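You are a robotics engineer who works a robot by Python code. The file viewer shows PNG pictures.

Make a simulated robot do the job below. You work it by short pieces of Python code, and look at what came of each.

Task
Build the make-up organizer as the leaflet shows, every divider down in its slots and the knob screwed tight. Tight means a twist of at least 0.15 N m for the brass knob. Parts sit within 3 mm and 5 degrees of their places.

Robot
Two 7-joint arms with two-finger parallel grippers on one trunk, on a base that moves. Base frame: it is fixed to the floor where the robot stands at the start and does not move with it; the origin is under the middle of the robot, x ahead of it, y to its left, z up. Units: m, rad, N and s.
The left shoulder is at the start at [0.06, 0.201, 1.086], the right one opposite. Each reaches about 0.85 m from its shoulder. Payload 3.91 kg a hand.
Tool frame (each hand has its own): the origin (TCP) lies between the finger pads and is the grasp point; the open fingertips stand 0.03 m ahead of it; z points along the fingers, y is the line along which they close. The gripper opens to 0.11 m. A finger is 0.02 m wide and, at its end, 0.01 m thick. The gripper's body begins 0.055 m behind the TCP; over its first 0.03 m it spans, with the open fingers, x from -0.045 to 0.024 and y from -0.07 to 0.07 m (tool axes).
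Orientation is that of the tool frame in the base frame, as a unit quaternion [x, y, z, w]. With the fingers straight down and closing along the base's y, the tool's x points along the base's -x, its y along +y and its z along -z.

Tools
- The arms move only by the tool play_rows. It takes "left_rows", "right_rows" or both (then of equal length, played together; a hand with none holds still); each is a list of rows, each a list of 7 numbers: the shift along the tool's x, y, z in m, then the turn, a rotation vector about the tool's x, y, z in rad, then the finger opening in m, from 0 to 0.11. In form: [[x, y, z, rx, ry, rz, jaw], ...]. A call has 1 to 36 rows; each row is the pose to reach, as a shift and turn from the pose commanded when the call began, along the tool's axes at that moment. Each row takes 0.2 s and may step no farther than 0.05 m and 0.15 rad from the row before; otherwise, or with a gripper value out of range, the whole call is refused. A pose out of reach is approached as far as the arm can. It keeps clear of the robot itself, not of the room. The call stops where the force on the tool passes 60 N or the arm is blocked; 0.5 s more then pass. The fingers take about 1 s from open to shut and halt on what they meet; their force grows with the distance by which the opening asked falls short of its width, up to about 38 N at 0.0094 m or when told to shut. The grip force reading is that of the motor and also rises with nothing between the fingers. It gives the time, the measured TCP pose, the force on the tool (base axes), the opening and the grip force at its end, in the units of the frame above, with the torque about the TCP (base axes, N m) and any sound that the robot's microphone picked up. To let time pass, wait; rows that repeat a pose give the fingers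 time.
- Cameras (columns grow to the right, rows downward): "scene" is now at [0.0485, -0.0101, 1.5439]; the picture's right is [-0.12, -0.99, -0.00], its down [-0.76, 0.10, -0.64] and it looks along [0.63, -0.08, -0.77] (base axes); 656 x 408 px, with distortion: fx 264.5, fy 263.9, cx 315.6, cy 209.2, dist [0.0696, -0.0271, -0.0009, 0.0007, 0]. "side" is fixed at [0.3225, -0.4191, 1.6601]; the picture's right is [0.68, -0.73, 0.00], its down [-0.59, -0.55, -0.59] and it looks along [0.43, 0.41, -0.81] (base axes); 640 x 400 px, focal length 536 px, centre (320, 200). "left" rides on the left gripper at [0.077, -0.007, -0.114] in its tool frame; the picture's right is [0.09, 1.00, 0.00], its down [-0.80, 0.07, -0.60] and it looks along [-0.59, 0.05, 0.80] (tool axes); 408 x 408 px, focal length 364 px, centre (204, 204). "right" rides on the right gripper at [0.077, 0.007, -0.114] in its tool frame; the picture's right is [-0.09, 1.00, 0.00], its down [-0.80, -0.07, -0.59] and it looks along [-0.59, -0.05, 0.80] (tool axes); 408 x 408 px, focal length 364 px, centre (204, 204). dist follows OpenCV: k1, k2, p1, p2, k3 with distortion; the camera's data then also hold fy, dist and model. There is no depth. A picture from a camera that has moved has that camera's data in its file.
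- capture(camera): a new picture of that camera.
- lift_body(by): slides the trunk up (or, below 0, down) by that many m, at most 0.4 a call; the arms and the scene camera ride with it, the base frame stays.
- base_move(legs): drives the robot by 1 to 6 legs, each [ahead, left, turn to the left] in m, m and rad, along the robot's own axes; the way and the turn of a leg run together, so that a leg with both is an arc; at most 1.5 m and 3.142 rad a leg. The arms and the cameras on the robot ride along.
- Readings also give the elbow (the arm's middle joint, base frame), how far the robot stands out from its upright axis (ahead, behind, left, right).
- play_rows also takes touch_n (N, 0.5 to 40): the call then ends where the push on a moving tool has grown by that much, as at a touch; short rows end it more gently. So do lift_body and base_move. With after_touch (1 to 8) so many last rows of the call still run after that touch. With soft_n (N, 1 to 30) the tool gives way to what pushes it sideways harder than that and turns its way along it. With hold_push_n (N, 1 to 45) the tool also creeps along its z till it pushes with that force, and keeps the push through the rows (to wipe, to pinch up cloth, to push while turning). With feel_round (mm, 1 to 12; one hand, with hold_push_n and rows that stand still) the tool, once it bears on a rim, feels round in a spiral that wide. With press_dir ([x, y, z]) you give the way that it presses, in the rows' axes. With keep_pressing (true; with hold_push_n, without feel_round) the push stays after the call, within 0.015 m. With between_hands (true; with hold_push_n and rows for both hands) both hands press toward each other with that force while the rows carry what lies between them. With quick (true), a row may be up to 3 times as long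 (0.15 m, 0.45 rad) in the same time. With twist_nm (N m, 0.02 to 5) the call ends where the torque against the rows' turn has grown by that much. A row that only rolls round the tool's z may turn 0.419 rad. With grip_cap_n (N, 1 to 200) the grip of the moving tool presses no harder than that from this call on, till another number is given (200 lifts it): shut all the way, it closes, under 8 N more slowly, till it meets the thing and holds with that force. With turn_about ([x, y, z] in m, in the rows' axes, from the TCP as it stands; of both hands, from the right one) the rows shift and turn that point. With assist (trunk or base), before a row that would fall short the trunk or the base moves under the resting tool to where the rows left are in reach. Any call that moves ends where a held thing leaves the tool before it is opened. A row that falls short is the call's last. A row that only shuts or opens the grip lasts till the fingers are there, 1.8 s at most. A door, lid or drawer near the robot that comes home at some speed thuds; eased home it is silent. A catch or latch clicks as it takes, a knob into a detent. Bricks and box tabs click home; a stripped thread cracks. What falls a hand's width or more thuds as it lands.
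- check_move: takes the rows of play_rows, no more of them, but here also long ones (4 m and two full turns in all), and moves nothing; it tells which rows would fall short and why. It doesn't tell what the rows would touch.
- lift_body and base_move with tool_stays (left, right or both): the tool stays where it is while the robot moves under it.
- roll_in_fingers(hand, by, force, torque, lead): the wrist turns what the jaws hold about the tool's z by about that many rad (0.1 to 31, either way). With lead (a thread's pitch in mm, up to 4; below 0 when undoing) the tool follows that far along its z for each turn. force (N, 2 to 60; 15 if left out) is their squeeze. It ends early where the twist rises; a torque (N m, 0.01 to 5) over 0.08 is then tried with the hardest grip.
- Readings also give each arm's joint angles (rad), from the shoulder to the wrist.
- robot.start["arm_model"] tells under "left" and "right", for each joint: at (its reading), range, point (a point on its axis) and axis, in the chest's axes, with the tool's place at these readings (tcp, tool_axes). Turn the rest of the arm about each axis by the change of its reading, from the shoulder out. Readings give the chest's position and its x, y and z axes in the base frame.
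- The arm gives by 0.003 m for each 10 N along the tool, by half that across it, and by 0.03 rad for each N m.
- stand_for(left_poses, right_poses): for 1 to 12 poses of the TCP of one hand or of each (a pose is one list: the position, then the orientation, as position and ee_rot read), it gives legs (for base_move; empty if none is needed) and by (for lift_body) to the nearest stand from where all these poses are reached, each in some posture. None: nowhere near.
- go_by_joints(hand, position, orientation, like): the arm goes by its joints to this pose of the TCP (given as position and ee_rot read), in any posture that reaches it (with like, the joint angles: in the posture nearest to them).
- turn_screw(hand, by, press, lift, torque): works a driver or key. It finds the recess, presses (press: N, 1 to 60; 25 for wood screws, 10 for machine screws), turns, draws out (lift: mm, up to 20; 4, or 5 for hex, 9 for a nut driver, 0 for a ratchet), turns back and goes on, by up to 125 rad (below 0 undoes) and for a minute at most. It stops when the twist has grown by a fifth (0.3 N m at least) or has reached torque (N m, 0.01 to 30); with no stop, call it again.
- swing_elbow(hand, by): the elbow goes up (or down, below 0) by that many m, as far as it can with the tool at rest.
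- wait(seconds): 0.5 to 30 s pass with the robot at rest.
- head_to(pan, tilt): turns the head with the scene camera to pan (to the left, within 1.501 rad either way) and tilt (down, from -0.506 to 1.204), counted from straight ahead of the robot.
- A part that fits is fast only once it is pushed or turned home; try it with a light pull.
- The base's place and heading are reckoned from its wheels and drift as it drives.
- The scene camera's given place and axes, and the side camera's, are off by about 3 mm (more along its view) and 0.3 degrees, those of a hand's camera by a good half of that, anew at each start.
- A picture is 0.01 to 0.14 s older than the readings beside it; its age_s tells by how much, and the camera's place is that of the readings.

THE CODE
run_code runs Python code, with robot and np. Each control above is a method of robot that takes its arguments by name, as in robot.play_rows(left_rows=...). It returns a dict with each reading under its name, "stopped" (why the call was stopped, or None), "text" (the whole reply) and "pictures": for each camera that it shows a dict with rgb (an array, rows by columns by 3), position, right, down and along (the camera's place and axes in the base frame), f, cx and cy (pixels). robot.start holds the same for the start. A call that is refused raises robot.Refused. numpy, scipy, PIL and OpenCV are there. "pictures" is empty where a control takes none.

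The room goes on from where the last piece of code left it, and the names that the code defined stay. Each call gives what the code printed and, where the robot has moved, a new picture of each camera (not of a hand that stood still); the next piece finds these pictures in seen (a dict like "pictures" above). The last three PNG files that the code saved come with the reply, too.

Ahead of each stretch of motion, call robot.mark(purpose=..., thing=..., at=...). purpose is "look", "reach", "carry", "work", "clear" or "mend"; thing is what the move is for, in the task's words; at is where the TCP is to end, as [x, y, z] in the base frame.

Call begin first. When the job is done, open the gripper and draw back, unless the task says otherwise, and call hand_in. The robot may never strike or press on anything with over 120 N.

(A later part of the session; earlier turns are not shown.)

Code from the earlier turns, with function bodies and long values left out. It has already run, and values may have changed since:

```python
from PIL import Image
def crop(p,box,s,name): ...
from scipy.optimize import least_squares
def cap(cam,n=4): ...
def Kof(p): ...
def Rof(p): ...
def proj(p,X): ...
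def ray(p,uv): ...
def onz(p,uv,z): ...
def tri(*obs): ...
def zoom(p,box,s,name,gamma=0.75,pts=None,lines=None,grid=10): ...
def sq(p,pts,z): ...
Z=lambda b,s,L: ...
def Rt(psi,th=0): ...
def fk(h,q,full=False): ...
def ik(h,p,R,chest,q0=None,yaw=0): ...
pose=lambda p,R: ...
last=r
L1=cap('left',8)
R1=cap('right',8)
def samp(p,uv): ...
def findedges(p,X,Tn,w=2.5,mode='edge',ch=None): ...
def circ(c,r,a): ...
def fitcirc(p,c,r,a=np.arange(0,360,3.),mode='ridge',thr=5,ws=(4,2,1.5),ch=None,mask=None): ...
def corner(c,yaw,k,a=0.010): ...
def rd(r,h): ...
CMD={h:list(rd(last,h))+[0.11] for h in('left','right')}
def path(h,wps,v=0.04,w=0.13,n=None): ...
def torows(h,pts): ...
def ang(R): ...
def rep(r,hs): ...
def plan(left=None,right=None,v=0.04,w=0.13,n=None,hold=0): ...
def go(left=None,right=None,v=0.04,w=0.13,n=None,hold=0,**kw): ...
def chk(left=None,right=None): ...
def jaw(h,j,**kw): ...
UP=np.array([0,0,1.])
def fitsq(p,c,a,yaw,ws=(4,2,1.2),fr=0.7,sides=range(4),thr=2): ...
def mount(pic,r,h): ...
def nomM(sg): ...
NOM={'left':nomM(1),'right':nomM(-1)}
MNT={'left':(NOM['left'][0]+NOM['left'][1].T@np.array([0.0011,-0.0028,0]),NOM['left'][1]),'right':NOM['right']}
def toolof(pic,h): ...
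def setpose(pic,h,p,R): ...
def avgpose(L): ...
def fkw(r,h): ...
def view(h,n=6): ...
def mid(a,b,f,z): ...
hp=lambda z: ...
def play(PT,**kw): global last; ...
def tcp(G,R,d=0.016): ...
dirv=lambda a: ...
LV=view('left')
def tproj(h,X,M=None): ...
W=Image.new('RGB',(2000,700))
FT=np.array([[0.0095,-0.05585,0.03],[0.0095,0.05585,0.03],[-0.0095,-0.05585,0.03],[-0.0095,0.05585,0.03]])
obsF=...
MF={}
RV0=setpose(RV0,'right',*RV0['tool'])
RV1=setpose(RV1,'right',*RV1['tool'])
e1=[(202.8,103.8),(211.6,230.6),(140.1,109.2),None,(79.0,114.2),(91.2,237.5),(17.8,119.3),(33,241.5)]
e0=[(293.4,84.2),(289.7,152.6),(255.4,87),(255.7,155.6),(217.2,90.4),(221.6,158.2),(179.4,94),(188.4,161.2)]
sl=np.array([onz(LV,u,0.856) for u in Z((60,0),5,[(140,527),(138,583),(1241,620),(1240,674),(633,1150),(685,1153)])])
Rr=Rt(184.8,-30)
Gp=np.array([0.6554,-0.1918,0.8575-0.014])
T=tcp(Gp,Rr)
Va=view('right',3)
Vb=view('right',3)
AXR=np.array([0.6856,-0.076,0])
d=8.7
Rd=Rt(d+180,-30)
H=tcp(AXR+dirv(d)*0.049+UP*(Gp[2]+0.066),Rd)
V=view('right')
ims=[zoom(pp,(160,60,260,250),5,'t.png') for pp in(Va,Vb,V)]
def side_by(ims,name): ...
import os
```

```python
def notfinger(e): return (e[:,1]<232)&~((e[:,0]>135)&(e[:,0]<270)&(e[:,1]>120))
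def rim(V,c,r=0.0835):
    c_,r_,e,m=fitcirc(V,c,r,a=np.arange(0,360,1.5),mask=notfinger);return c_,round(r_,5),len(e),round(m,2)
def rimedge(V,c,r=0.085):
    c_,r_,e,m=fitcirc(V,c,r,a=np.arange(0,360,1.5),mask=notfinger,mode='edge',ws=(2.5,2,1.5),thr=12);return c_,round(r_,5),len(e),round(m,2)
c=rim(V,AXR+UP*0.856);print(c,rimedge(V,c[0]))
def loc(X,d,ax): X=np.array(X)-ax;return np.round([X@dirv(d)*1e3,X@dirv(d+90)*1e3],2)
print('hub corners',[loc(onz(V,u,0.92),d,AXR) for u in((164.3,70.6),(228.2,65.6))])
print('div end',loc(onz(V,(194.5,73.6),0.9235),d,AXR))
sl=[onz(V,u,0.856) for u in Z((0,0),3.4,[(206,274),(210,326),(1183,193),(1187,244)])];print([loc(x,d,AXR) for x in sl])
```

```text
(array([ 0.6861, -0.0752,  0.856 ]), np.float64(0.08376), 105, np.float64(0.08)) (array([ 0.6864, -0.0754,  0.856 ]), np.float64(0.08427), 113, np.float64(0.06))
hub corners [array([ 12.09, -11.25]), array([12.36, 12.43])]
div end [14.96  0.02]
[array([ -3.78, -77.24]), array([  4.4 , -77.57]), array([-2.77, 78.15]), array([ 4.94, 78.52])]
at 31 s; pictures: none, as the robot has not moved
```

```python
Rd=Rt(d+180-0.25,-30)
slot=lambda lift:tcp(AXR+dirv(d)*0.04745+dirv(d+90)*0.0004+UP*(Gp[2]+lift),Rd)
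r=go(right=[(slot(0.060),Rd,0),(slot(0.012),Rd,0)],v=0.005,touch_n=6)
print('lift',CMD['right'][0][2]-slot(0)[2])
V=view('right');zoom(V,(0,0,408,260),3.4,'a.png',grid=20)
```

```text
right t 34.6 p [ 0.7398 -0.0686  0.8769] ang [188.77 -30.24   0.11] err [-0.6 -1.3  7.5] [1.3 4.4 5.5] F [0.5, -0.1, 1.2] T [-0.02, 0.01, -0.04] open 0.002 38.6
  >> stopped in row 13 (right hand): the force on the tool changed by as much as was asked; the commanded pose now lies on the row's line, as far along as the tool got ["right joints allow a turn about the tool's z of: [2.967, -3.491]", "stopped in row 13 (right hand): the force on the tool changed by as much as was asked; the commanded pose now lies on the row's line, as far along as the tool got"]
lift 0.01954359353944901
view 13  pic/read/fk - cmd: [0.5 0.5 0.2][3.8 3.8 4.5] [-0.6 -1.3  0. ][1.3 4.4 5.5] [-4.5 -1.4  0.5][2.7 2.5 6.4]
at 35 s; pictures: scene, right, side, a.png
```

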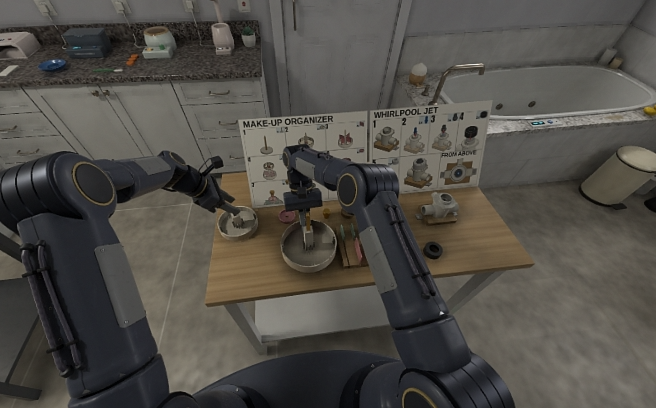

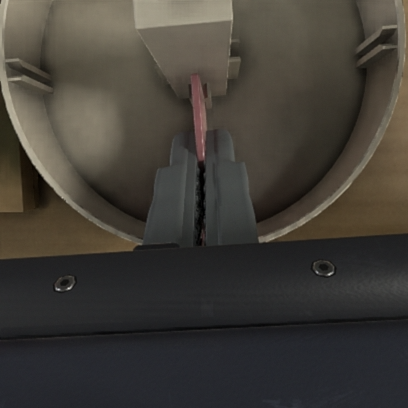

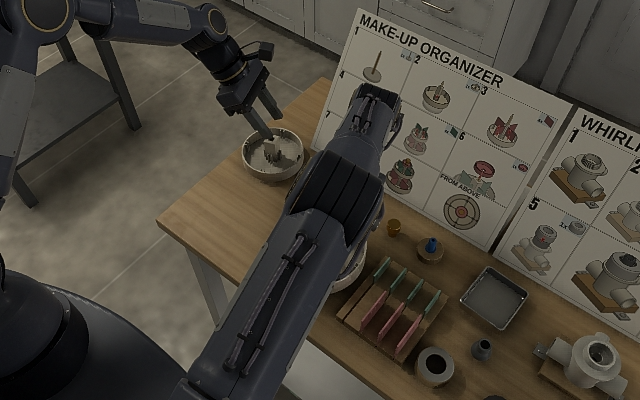

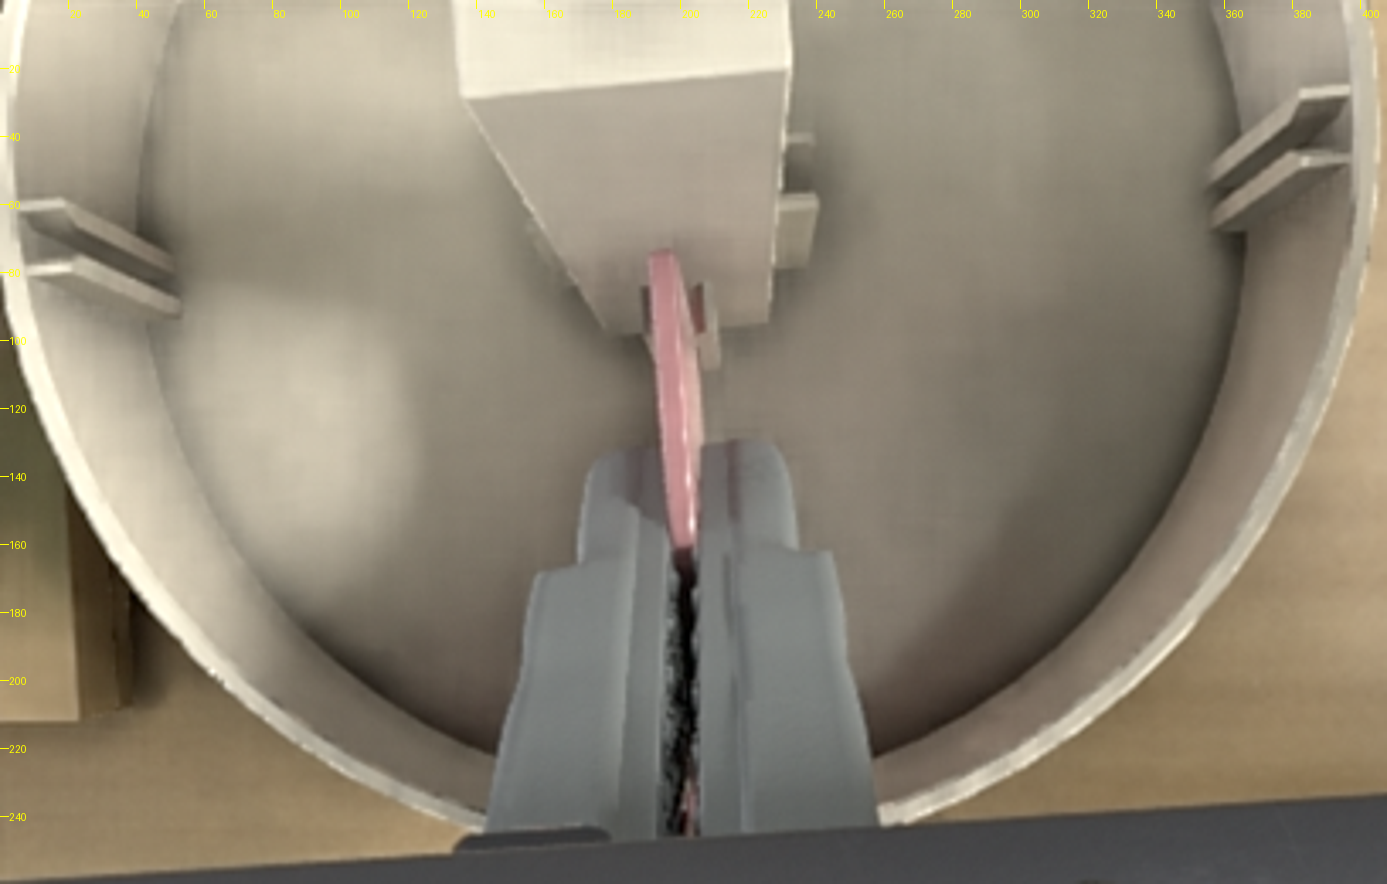

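```python
PKC=[np.array(x) for x in[(0.6554,-0.1918,0.8435),(0.6582,-0.2257,0.8435),(0.661,-0.2595,0.8435),(0.664,-0.2933,0.8435)]]
p,R=CMD['right'][:2]
robot.mark(purpose='clear',thing='pink divider',at=list(p+UP*0.05))
jaw('right',0.014)
Gp=PKC[1];T=tcp(Gp,Rr)
robot.mark(purpose='reach',thing='second pink divider',at=list(T))
go(right=[(p+UP*0.04,R,0.014),(p+np.array([-0.005,-0.035,0.06]),R,0.014),(T+np.array([0.01,0.02,0.07]),Rr,0.014),(T+UP*0.045,Rr,0.014),(T+UP*0.03,Rr,0.014),(T,Rr,0.014)],v=0.025)
Va=view('right',3);zoom(Va,(0,0,408,260),3,'a.png',grid=20)
S=cap('side',4);zoom(S,(255,170,385,300),8,'b.png');C=cap('scene',4);zoom(C,(270,205,350,285),10,'c.png')
```

```text
right t 35.4 p [ 0.7377 -0.0674  0.8763] ang [188.29 -30.21   0.1 ] err [-2.7 -0.1 -0.6] [ 1.2  3.9 -2.8] F [-0.5, -0.4, -0.3] T [0.01, -0.02, 0.0] open 0.0141 0.1
  >> None ['left_mean force: [0.41, 0.14, 0.09]', 'right_mean force: [0.03, 0.03, 0.1]', "right joints allow a turn about the tool's z of: [2.967, -3.491]"]
right t 39.1 p [ 0.6642 -0.2242  0.8572] ang [184.92 -30.04   0.25] err [-2.   0.8 -0.2] [4.3 1.  2. ] F [-0.8, -0.6, -0.1] T [-0.01, -0.03, -0.02] open 0.0141 0.0
  >> None ["right joints allow a turn about the tool's z of: [3.665, -3.665]"]
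view 14  pic/read/fk - cmd: [-0.8  0.3 -1.4][ 4.8  2.6 -0.9] [-2.   0.8 -0.2][4.3 1.  2. ] [-4.3 -0.7  1.1][ 4.2 -1.5  1.3]
at 39 s; pictures: scene, right, side, a.png, b.png, c.png
```

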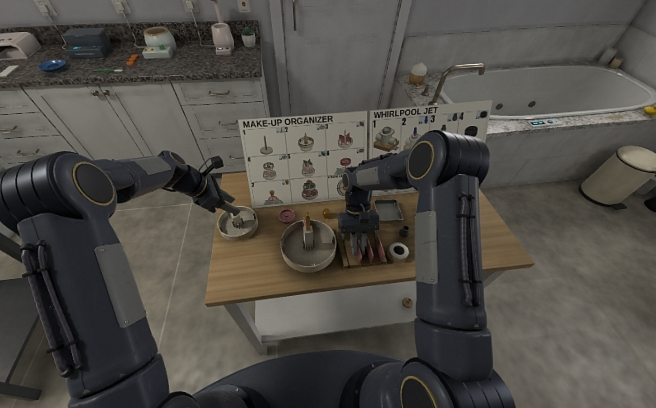

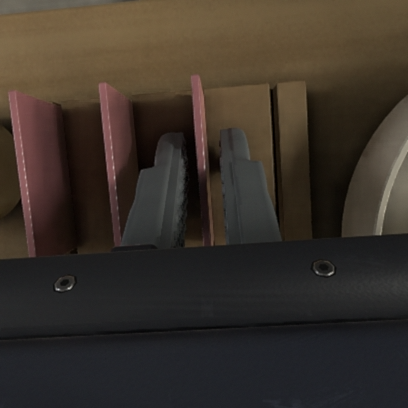

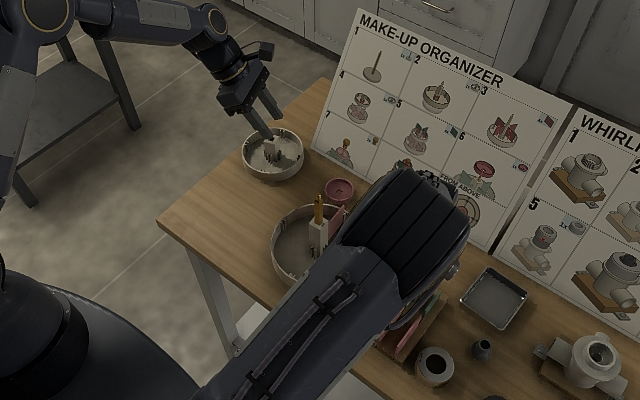

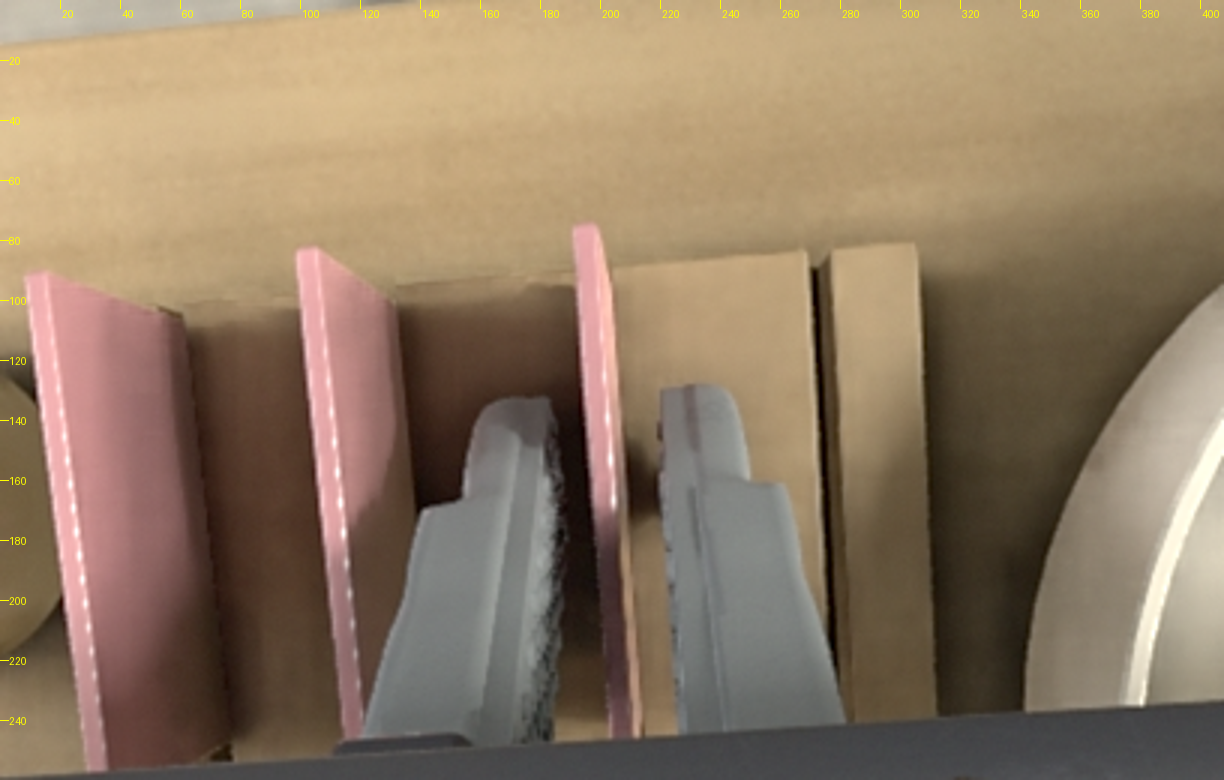

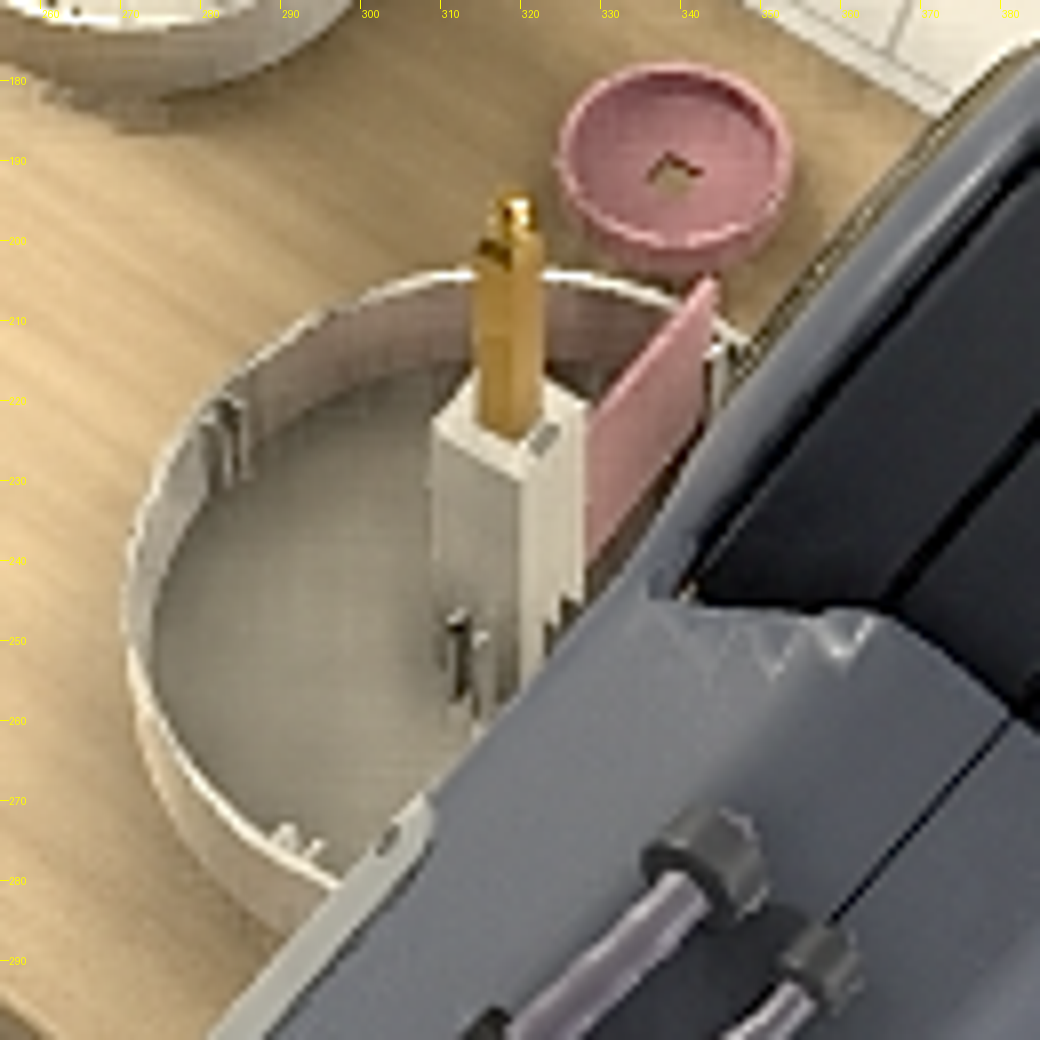

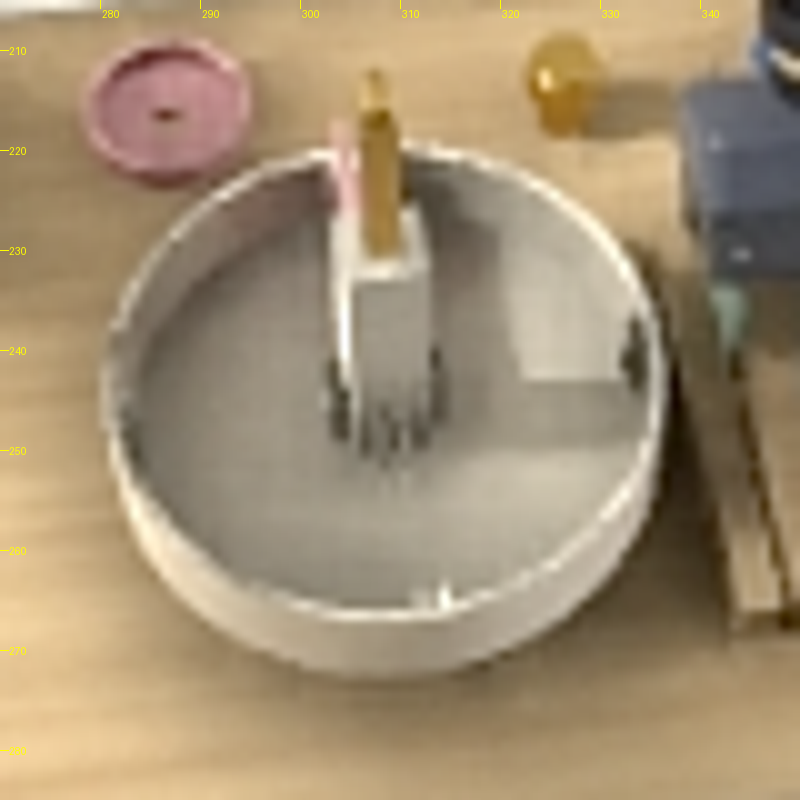

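```python
def divend(V,L=0.068,th=-30,dep=0.014,ch=(1,-1,0)):
    p,R=V['tool'];G=p+0.016*R[:,2];x0=R[:,0]*np.cos(np.radians(th))-R[:,2]*np.sin(np.radians(th));y=R[:,1]
    E=G+UP*dep+x0*L/2
    e,n,g=findedges(V,E+np.linspace(-.0005,.0005,3)[:,None]*y,y,w=7,ch=ch)
    off=np.median([(onz(V,u,E[2])-E)@x0 for u in e]);return off,e.mean(0),G+off*x0
def hovermeas(V,d,z=0.856,r=0.0835,**kw):
    c=rim(V,AXR+UP*z,r);off,e,Gc=divend(V,**kw)
    print('rim',c,loc(c[0],d,AXR),'div end px',e,'off',round(off*1e3,2),'centre',loc(Gc,d,AXR));return c[0]*[1,1,0],off
def overlay(V,ax,z,r,yaw,name,zh=0.92):
    Ls=[proj(V,circ(ax+UP*z,r,np.arange(0,361,4.))[0])];pts=[]
    for k in range(4):
        for s in(-1,1): pts.append(proj(V,ax+UP*z+dirv(yaw+90*k)*(r-0.0055)+s*0.0039*dirv(yaw+90*k+90))[0])
        pts.append(proj(V,ax+UP*zh+dirv(yaw+45+90*k)*0.01676)[0])
    zoom(V,(0,0,408,260),3.4,name,grid=20,pts=pts)
jaw('right',0.0)
d=278.7;Rd=Rt(d+180,-30)
H=tcp(AXR+dirv(d)*0.050+UP*(Gp[2]+0.066),Rd)
robot.mark(purpose='carry',thing='second pink divider',at=list(H-UP*0.046))
Rm=Rt(150,-30);Rm2=Rt(112,-30)
go(right=[(T+UP*0.04,Rr,0),(T+UP*0.068,Rt(182,-30),0),(tcp((0.675,-0.19,Gp[2]+0.08),Rm),Rm,0),(tcp((0.692,-0.148,Gp[2]+0.075),Rm2),Rm2,0),(H,Rd,0)],v=0.03)
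V=view('right');axm,off=hovermeas(V,d);overlay(V,axm,0.856,0.0835,8.7,'a.png');print(last['right_joint angles'])
```

```text
right t 39.8 p [ 0.664  -0.2247  0.8574] ang [184.78 -30.03   0.33] err [-2.2  0.3  0. ] [ 5.7  1.1 -0.4] F [-0.7, -0.7, 2.0] T [-0.04, 0.0, -0.03] open 0.002 37.8
  >> None ['left_mean force: [0.01, 0.02, 0.35]', 'right_mean force: [0.08, 0.0, 0.52]', "right joints allow a turn about the tool's z of: [3.665, -3.665]"]
right t 43.4 p [ 0.6921 -0.1341  0.9237] ang [ 98.8  -30.02  -0.24] err [-2.3 -0.8  0.3] [-0.3  4.3  1.7] F [-0.7, -0.3, 0.3] T [0.04, 0.01, -0.01] open 0.002 38.1
  >> None ["right joints allow a turn about the tool's z of: [2.269, -5.236]"]
view 15  pic/read/fk - cmd: [-1.8 -1.7  0.7][-2.7  3.9  1.2] [-2.3 -0.8  0.3][-0.3  4.3  1.7] [-4.9 -1.4  0.1][-0.4  3.7  0.3]
rim (array([ 0.6871, -0.076 ,  0.856 ]), np.float64(0.08358), 91, np.float64(0.07)) [0.2  1.46] div end px [194.6679  76.1302] off -0.84 centre [50.84 -0.  ]
[-0.129, 0.749, -0.182, 1.672, 0.414, 0.812, 1.203]
at 43 s; pictures: scene, right, side, a.png
```

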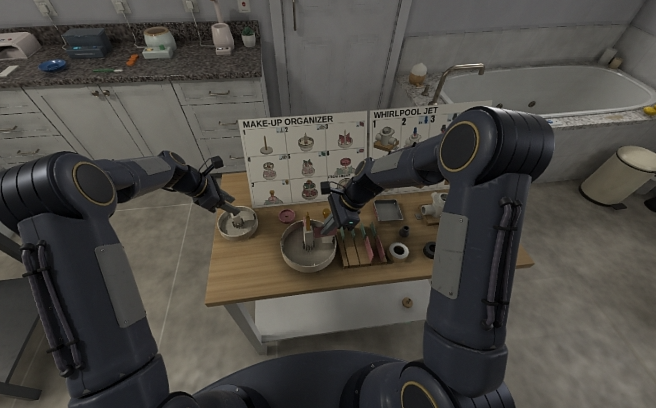

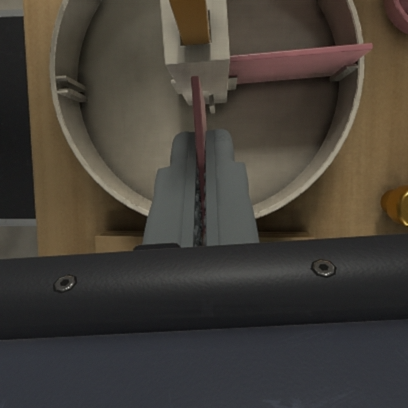

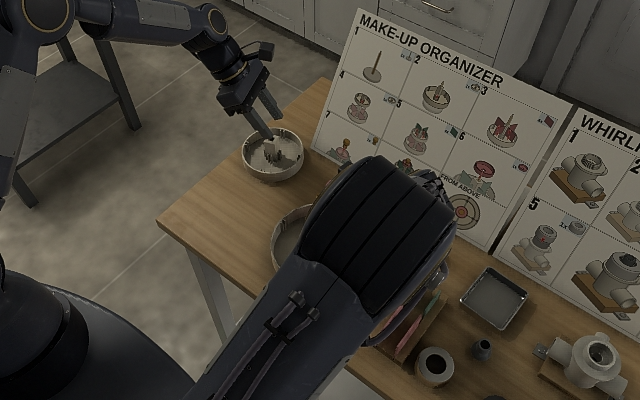

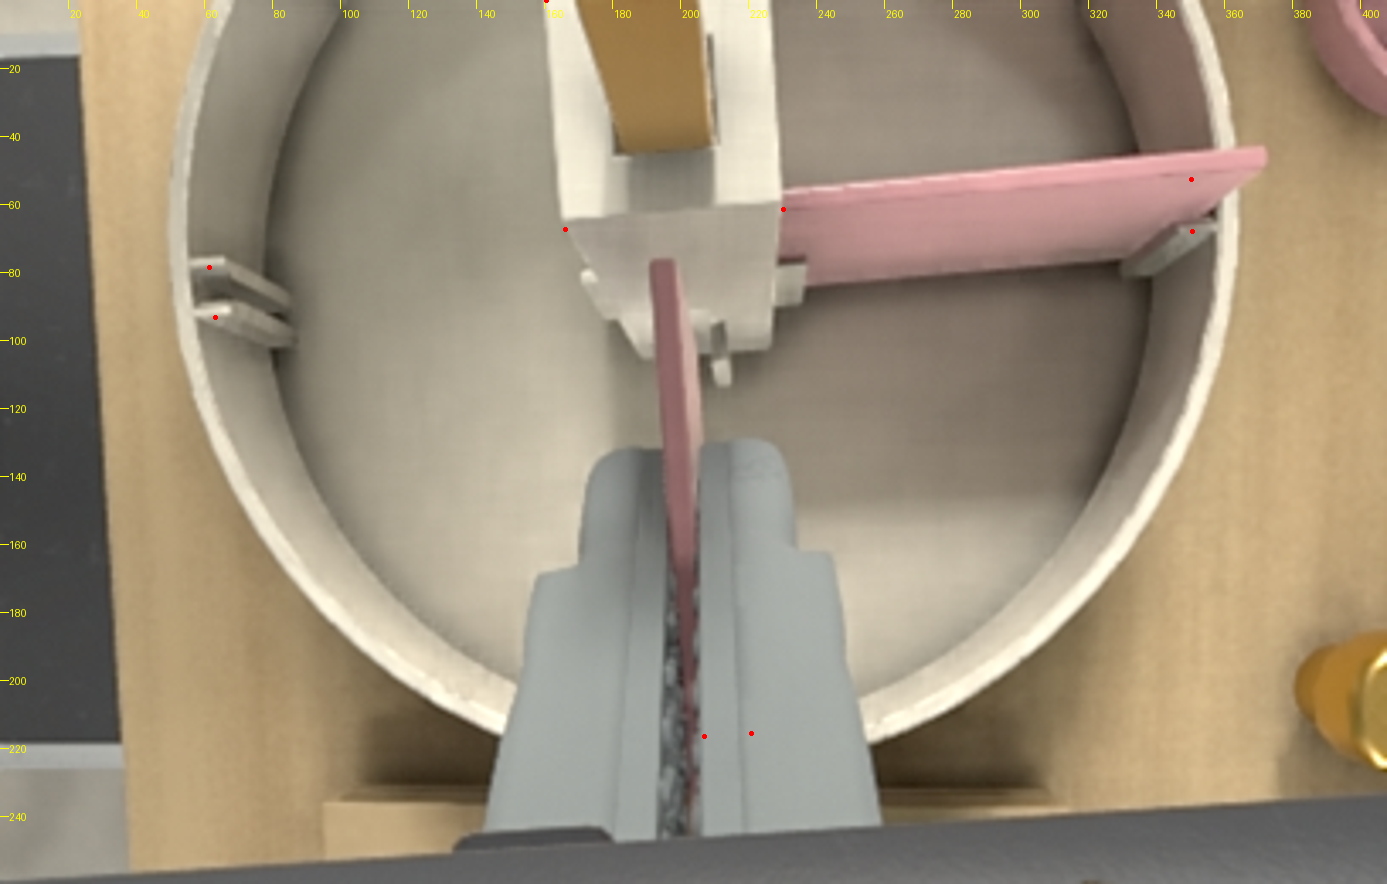

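```python
hc=np.array([loc(onz(V,u,0.92),d,AXR) for u in((165,64.5),(229.5,59.3))]);print(hc,loc(rimedge(V,axm+UP*0.856)[0],d,AXR))
sl=np.array([loc(onz(V,u,0.856),d,AXR) for u in Z((0,0),3.4,[(207,262),(211,313),(1196,227)])]);print(sl)
rad=(hc[:,0].mean()-11.85+sl[:2,0].mean())/2;lat=(hc[:,1].mean()+1.46)/2;print(rad,lat)
def insert(d,rad,lat,off,rc=0.047,zg=0.8435,l0=0.060,l1=0.014,R=None,sg=1):
    R=CMD['right'][1] if R is None else R
    slot=lambda lift:tcp(AXR+dirv(d)*(rc+rad*1e-3+sg*off)+dirv(d+90)*lat*1e-3+UP*(zg+lift),R)
    r=go(right=[(slot(l0),R,0),(slot(l1),R,0)],v=0.005,touch_n=6)
    lift=CMD['right'][0][2]-slot(0)[2];print('lift',lift);return lift
lift=insert(d,rad,lat,off)
V=view('right',3);zoom(V,(0,0,408,260),3,'a.png',grid=20)
```

```text
[[ 10.95 -10.8 ]
 [ 11.18  13.05]] [-0.46  1.71]
[[ -4.64 -76.84]
 [  3.38 -77.16]
 [  3.5   79.98]]
-0.7075 1.2925
right t 46.7 p [ 0.6938 -0.1276  0.8753] ang [ 98.8  -30.02  -0.24] err [-1.2  1.   3.9] [-0.3  4.3  1.7] F [0.0, 0.0, 0.2] T [0.0, 0.01, -0.01] open 0.002 37.8
  >> stopped in row 13 (right hand): the force on the tool changed by as much as was asked; the commanded pose now lies on the row's line, as far along as the tool got ["right joints allow a turn about the tool's z of: [2.269, -5.236]", "stopped in row 13 (right hand): the force on the tool changed by as much as was asked; the commanded pose now lies on the row's line, as far along as the tool got"]
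lift 0.017943593539448965
view 16  pic/read/fk - cmd: [-0.4  0.4  0.9][-0.8  2.1  2.9] [-1.2  1.   0. ][-0.3  4.3  1.7] [-3.9  0.1  1.8][-0.1  1.   4.8]
at 47 s; pictures: scene, right, side, a.png
```

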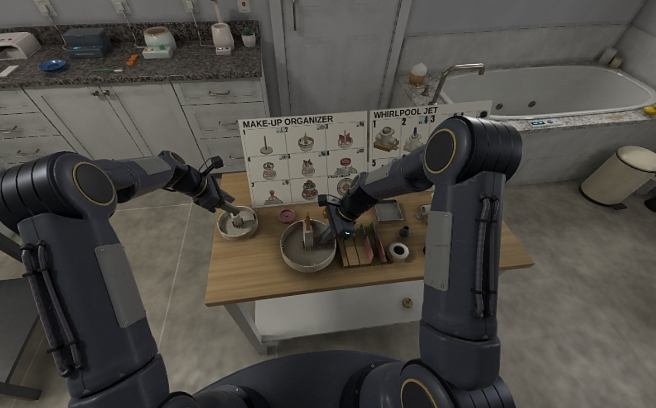

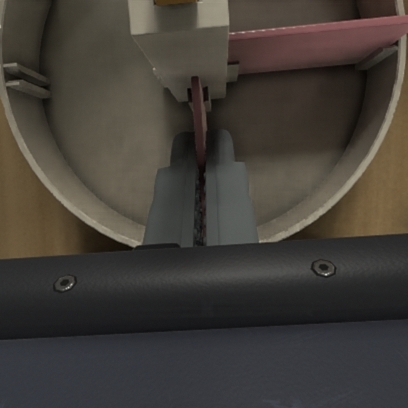

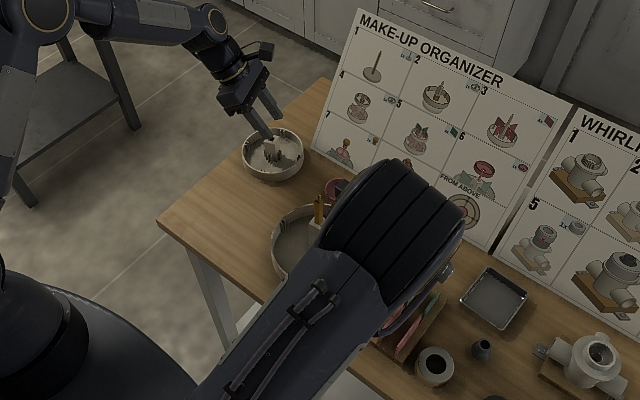

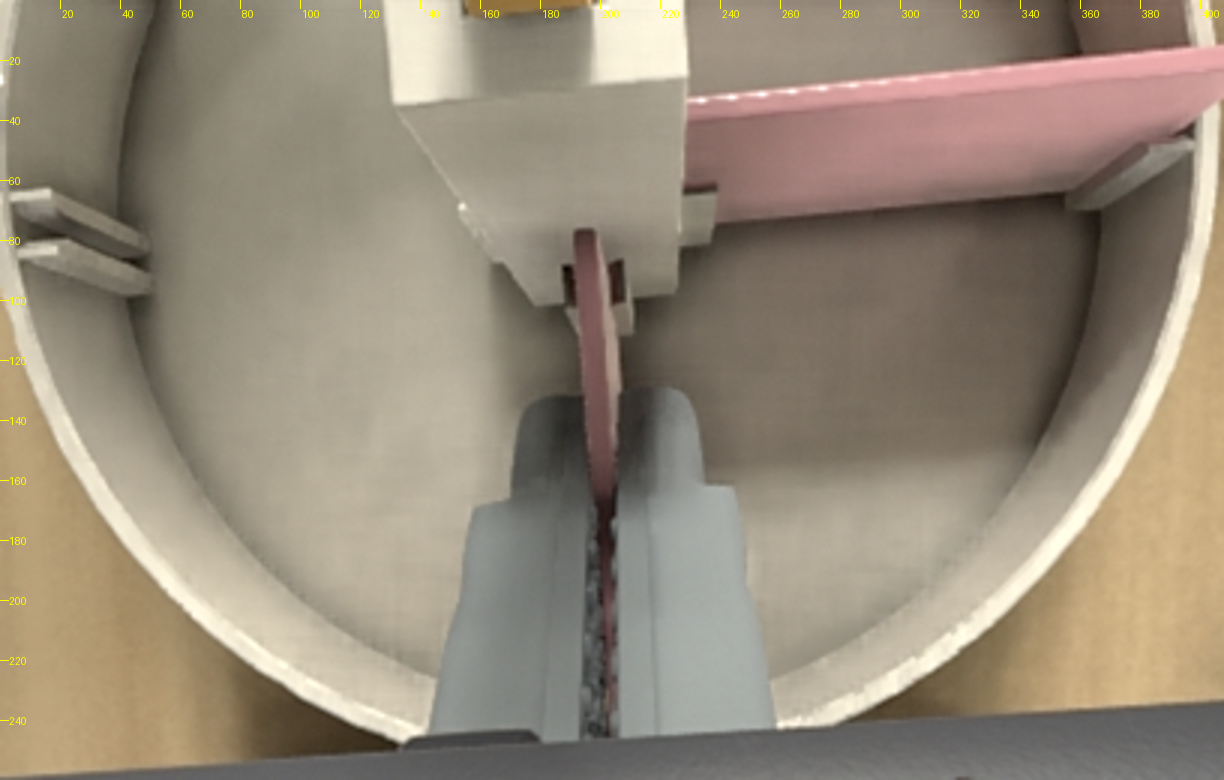

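```python
def resync(h,V):
    dz=np.mean([m[0][2] for m in V['meas'][:2]])-CMD[h][0][2];CMD[h][0]=CMD[h][0]+UP*dz
resync('right',V)
p,R=CMD['right'][:2]
Rb=Rt(184.8,15);Gp=PKC[2]+[0.0008,0,0];T=tcp(Gp,Rb)
W=[(p+UP*0.04,R,0.014),(p+np.array([0,-0.035,0.07]),Rt(108,-24),0.014),(T+np.array([0.01,0.02,0.085]),Rt(170,9),0.014),(T+UP*0.05,Rb,0.014),(T+UP*0.03,Rb,0.014),(T,Rb,0.014)]
d=98.7;Rd=Rt(d,15)
def around(a,rr,z,th=15,flip=0): R_=Rt(a+flip,th);return (tcp(AXR+dirv(a)*rr+UP*z,R_),R_,0)
W2=[(T+UP*0.04,Rb,0),(T+np.array([-0.012,0.012,0.085]),Rb,0),(tcp((0.615,-0.15,Gp[2]+0.092),Rb),Rb,0),around(175,0.075,Gp[2]+0.085),around(135,0.068,Gp[2]+0.078),around(d,0.051,Gp[2]+0.066)]
chk(right=W+W2)
robot.mark(purpose='clear',thing='second pink divider',at=list(p+UP*0.05))
jaw('right',0.014)
robot.mark(purpose='reach',thing='third pink divider',at=list(T))
go(right=W,v=0.025)
Va=view('right',3);zoom(Va,(0,0,408,260),3.4,'a.png',grid=20);print(last['right_joint angles'],divend(Va,th=15))
```

```text
check: every row is in reach
right t 47.7 p [ 0.6935 -0.1277  0.8751] ang [ 98.9  -30.13  -0.29] err [-1.5  0.9 -0.7] [1.4 5.4 3.5] F [0.1, 0.7, -0.4] T [-0.03, 0.02, -0.02] open 0.0142 0.0
  >> None ['left_mean force: [0.12, 0.05, -0.11]', 'right_mean force: [-0.04, 0.09, -0.07]', "right joints allow a turn about the tool's z of: [2.269, -5.236]"]
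right t 52.2 p [ 0.6556 -0.2585  0.8575] ang [184.96  14.94  -0.07] err [-2.1  1.3 -1.5] [-1.3  0.9  2.8] F [-0.1, -0.9, 0.6] T [0.0, -0.02, 0.0] open 0.0142 0.0
  >> None ["right joints allow a turn about the tool's z of: [4.189, -4.189]"]
view 17  pic/read/fk - cmd: [-1.3  0.3 -0.9][ 0.3 -0.3  1.9] [-2.1  1.3 -1.5][-1.3  0.9  2.8] [-5.1 -0.2  0.2][ 0.5 -0.8  2. ]
[-0.222, 0.695, -0.396, 2.079, -0.567, 0.134, 0.452] (np.float64(-0.0012627093606397924), array([195.2218, 126.6828]), array([ 0.6631, -0.2594,  0.8435]))
at 52 s; pictures: scene, right, side, a.png
```

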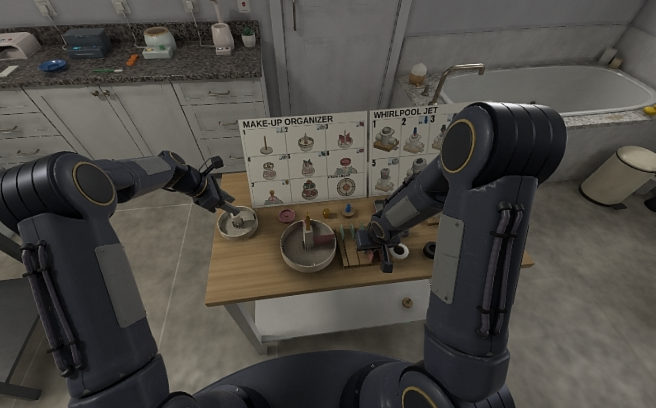

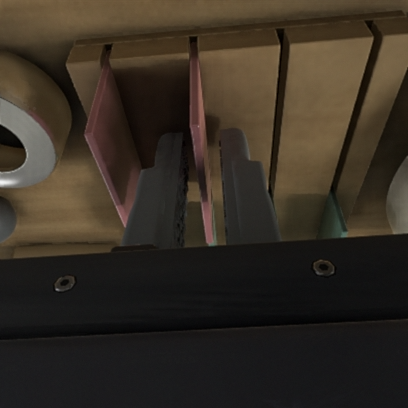

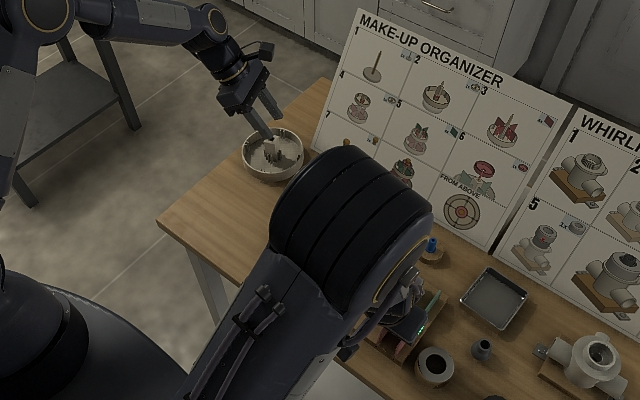

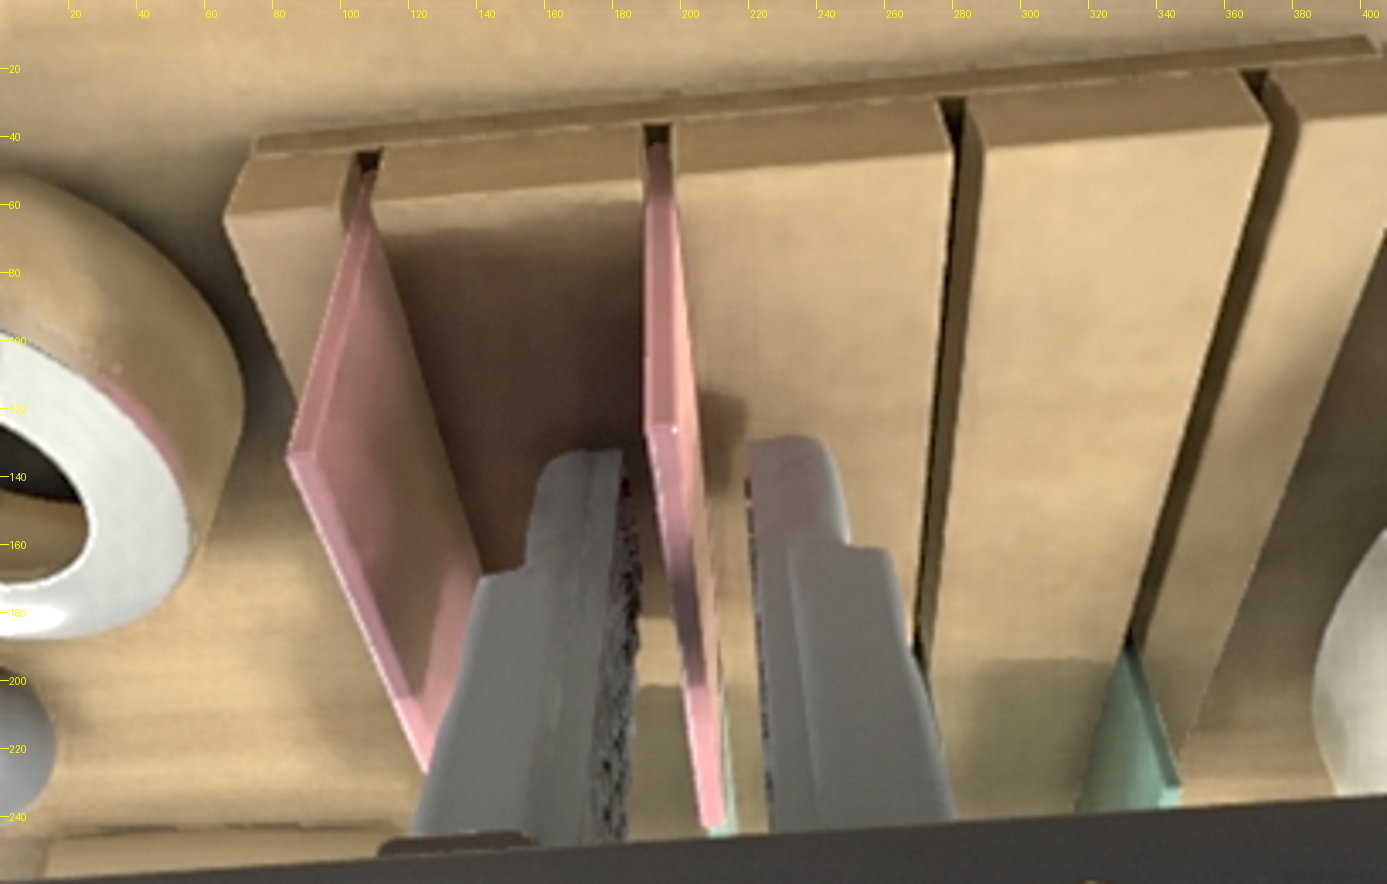

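```python
for z in(0.8565,0.8575,0.8585):
    a,b=onz(Va,(195,126.2),z),onz(Va,(209.3,243.4),z);print(z,(a+b)/2,np.linalg.norm(a-b))
jaw('right',0.0)
robot.mark(purpose='carry',thing='third pink divider',at=list(W2[-1][0]-UP*0.046))
go(right=W2,v=0.03)
V=view('right');axm,off=hovermeas(V,d,th=15);overlay(V,AXR,0.856,0.0835,8.7,'a.png');print(last['right_joint angles'])
S=cap('side',4);zoom(S,(225,130,385,300),7,'b.png');C=cap('scene',4);zoom(C,(250,180,350,285),9,'c.png')
```

```text
0.8565 [ 0.6643 -0.2597  0.8565] 0.06941683622070086
0.8575 [ 0.6631 -0.2597  0.8575] 0.06865742204198656
0.8585 [ 0.6619 -0.2598  0.8585] 0.06789800786327202
right t 53.1 p [ 0.6566 -0.2595  0.8595] ang [184.96  14.83  -0.07] err [-1.1  0.3  0.5] [-1.4  2.9  2.8] F [-0.1, 0.6, 0.5] T [-0.01, -0.03, 0.03] open 0.0022 38.0
  >> None ['left_mean force: [-0.13, 0.11, -0.15]', 'right_mean force: [-0.25, 0.15, 0.18]', "right joints allow a turn about the tool's z of: [4.189, -4.189]"]
right t 58.8 p [ 0.6754 -0.0223  0.9239] ang [98.85 15.01  0.14] err [-1.9 -0.8 -1.1] [ 0.3 -2.5  2.7] F [0.2, 0.3, -0.4] T [-0.01, 0.01, 0.01] open 0.002 38.0
  >> None ["right joints allow a turn about the tool's z of: [1.571, -5.76]"]
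view 18  pic/read/fk - cmd: [-0.9  0.1 -1.5][-1.5 -3.1  1.9] [-1.9 -0.8 -1.1][ 0.3 -2.5  2.7] [-4.4 -3.  -0.1][-1.2 -2.6  1.1]
rim (array([ 0.6869, -0.0758,  0.856 ]), np.float64(0.08317), 169, np.float64(0.11)) [ 0.02 -1.32] div end px [195.0748 124.8889] off -0.43 centre [50.57 -0.  ]
[-0.916, 1.103, -0.597, 1.421, -0.005, 1.019, 2.033]
at 59 s; pictures: scene, right, side, a.png, b.png, c.png
```

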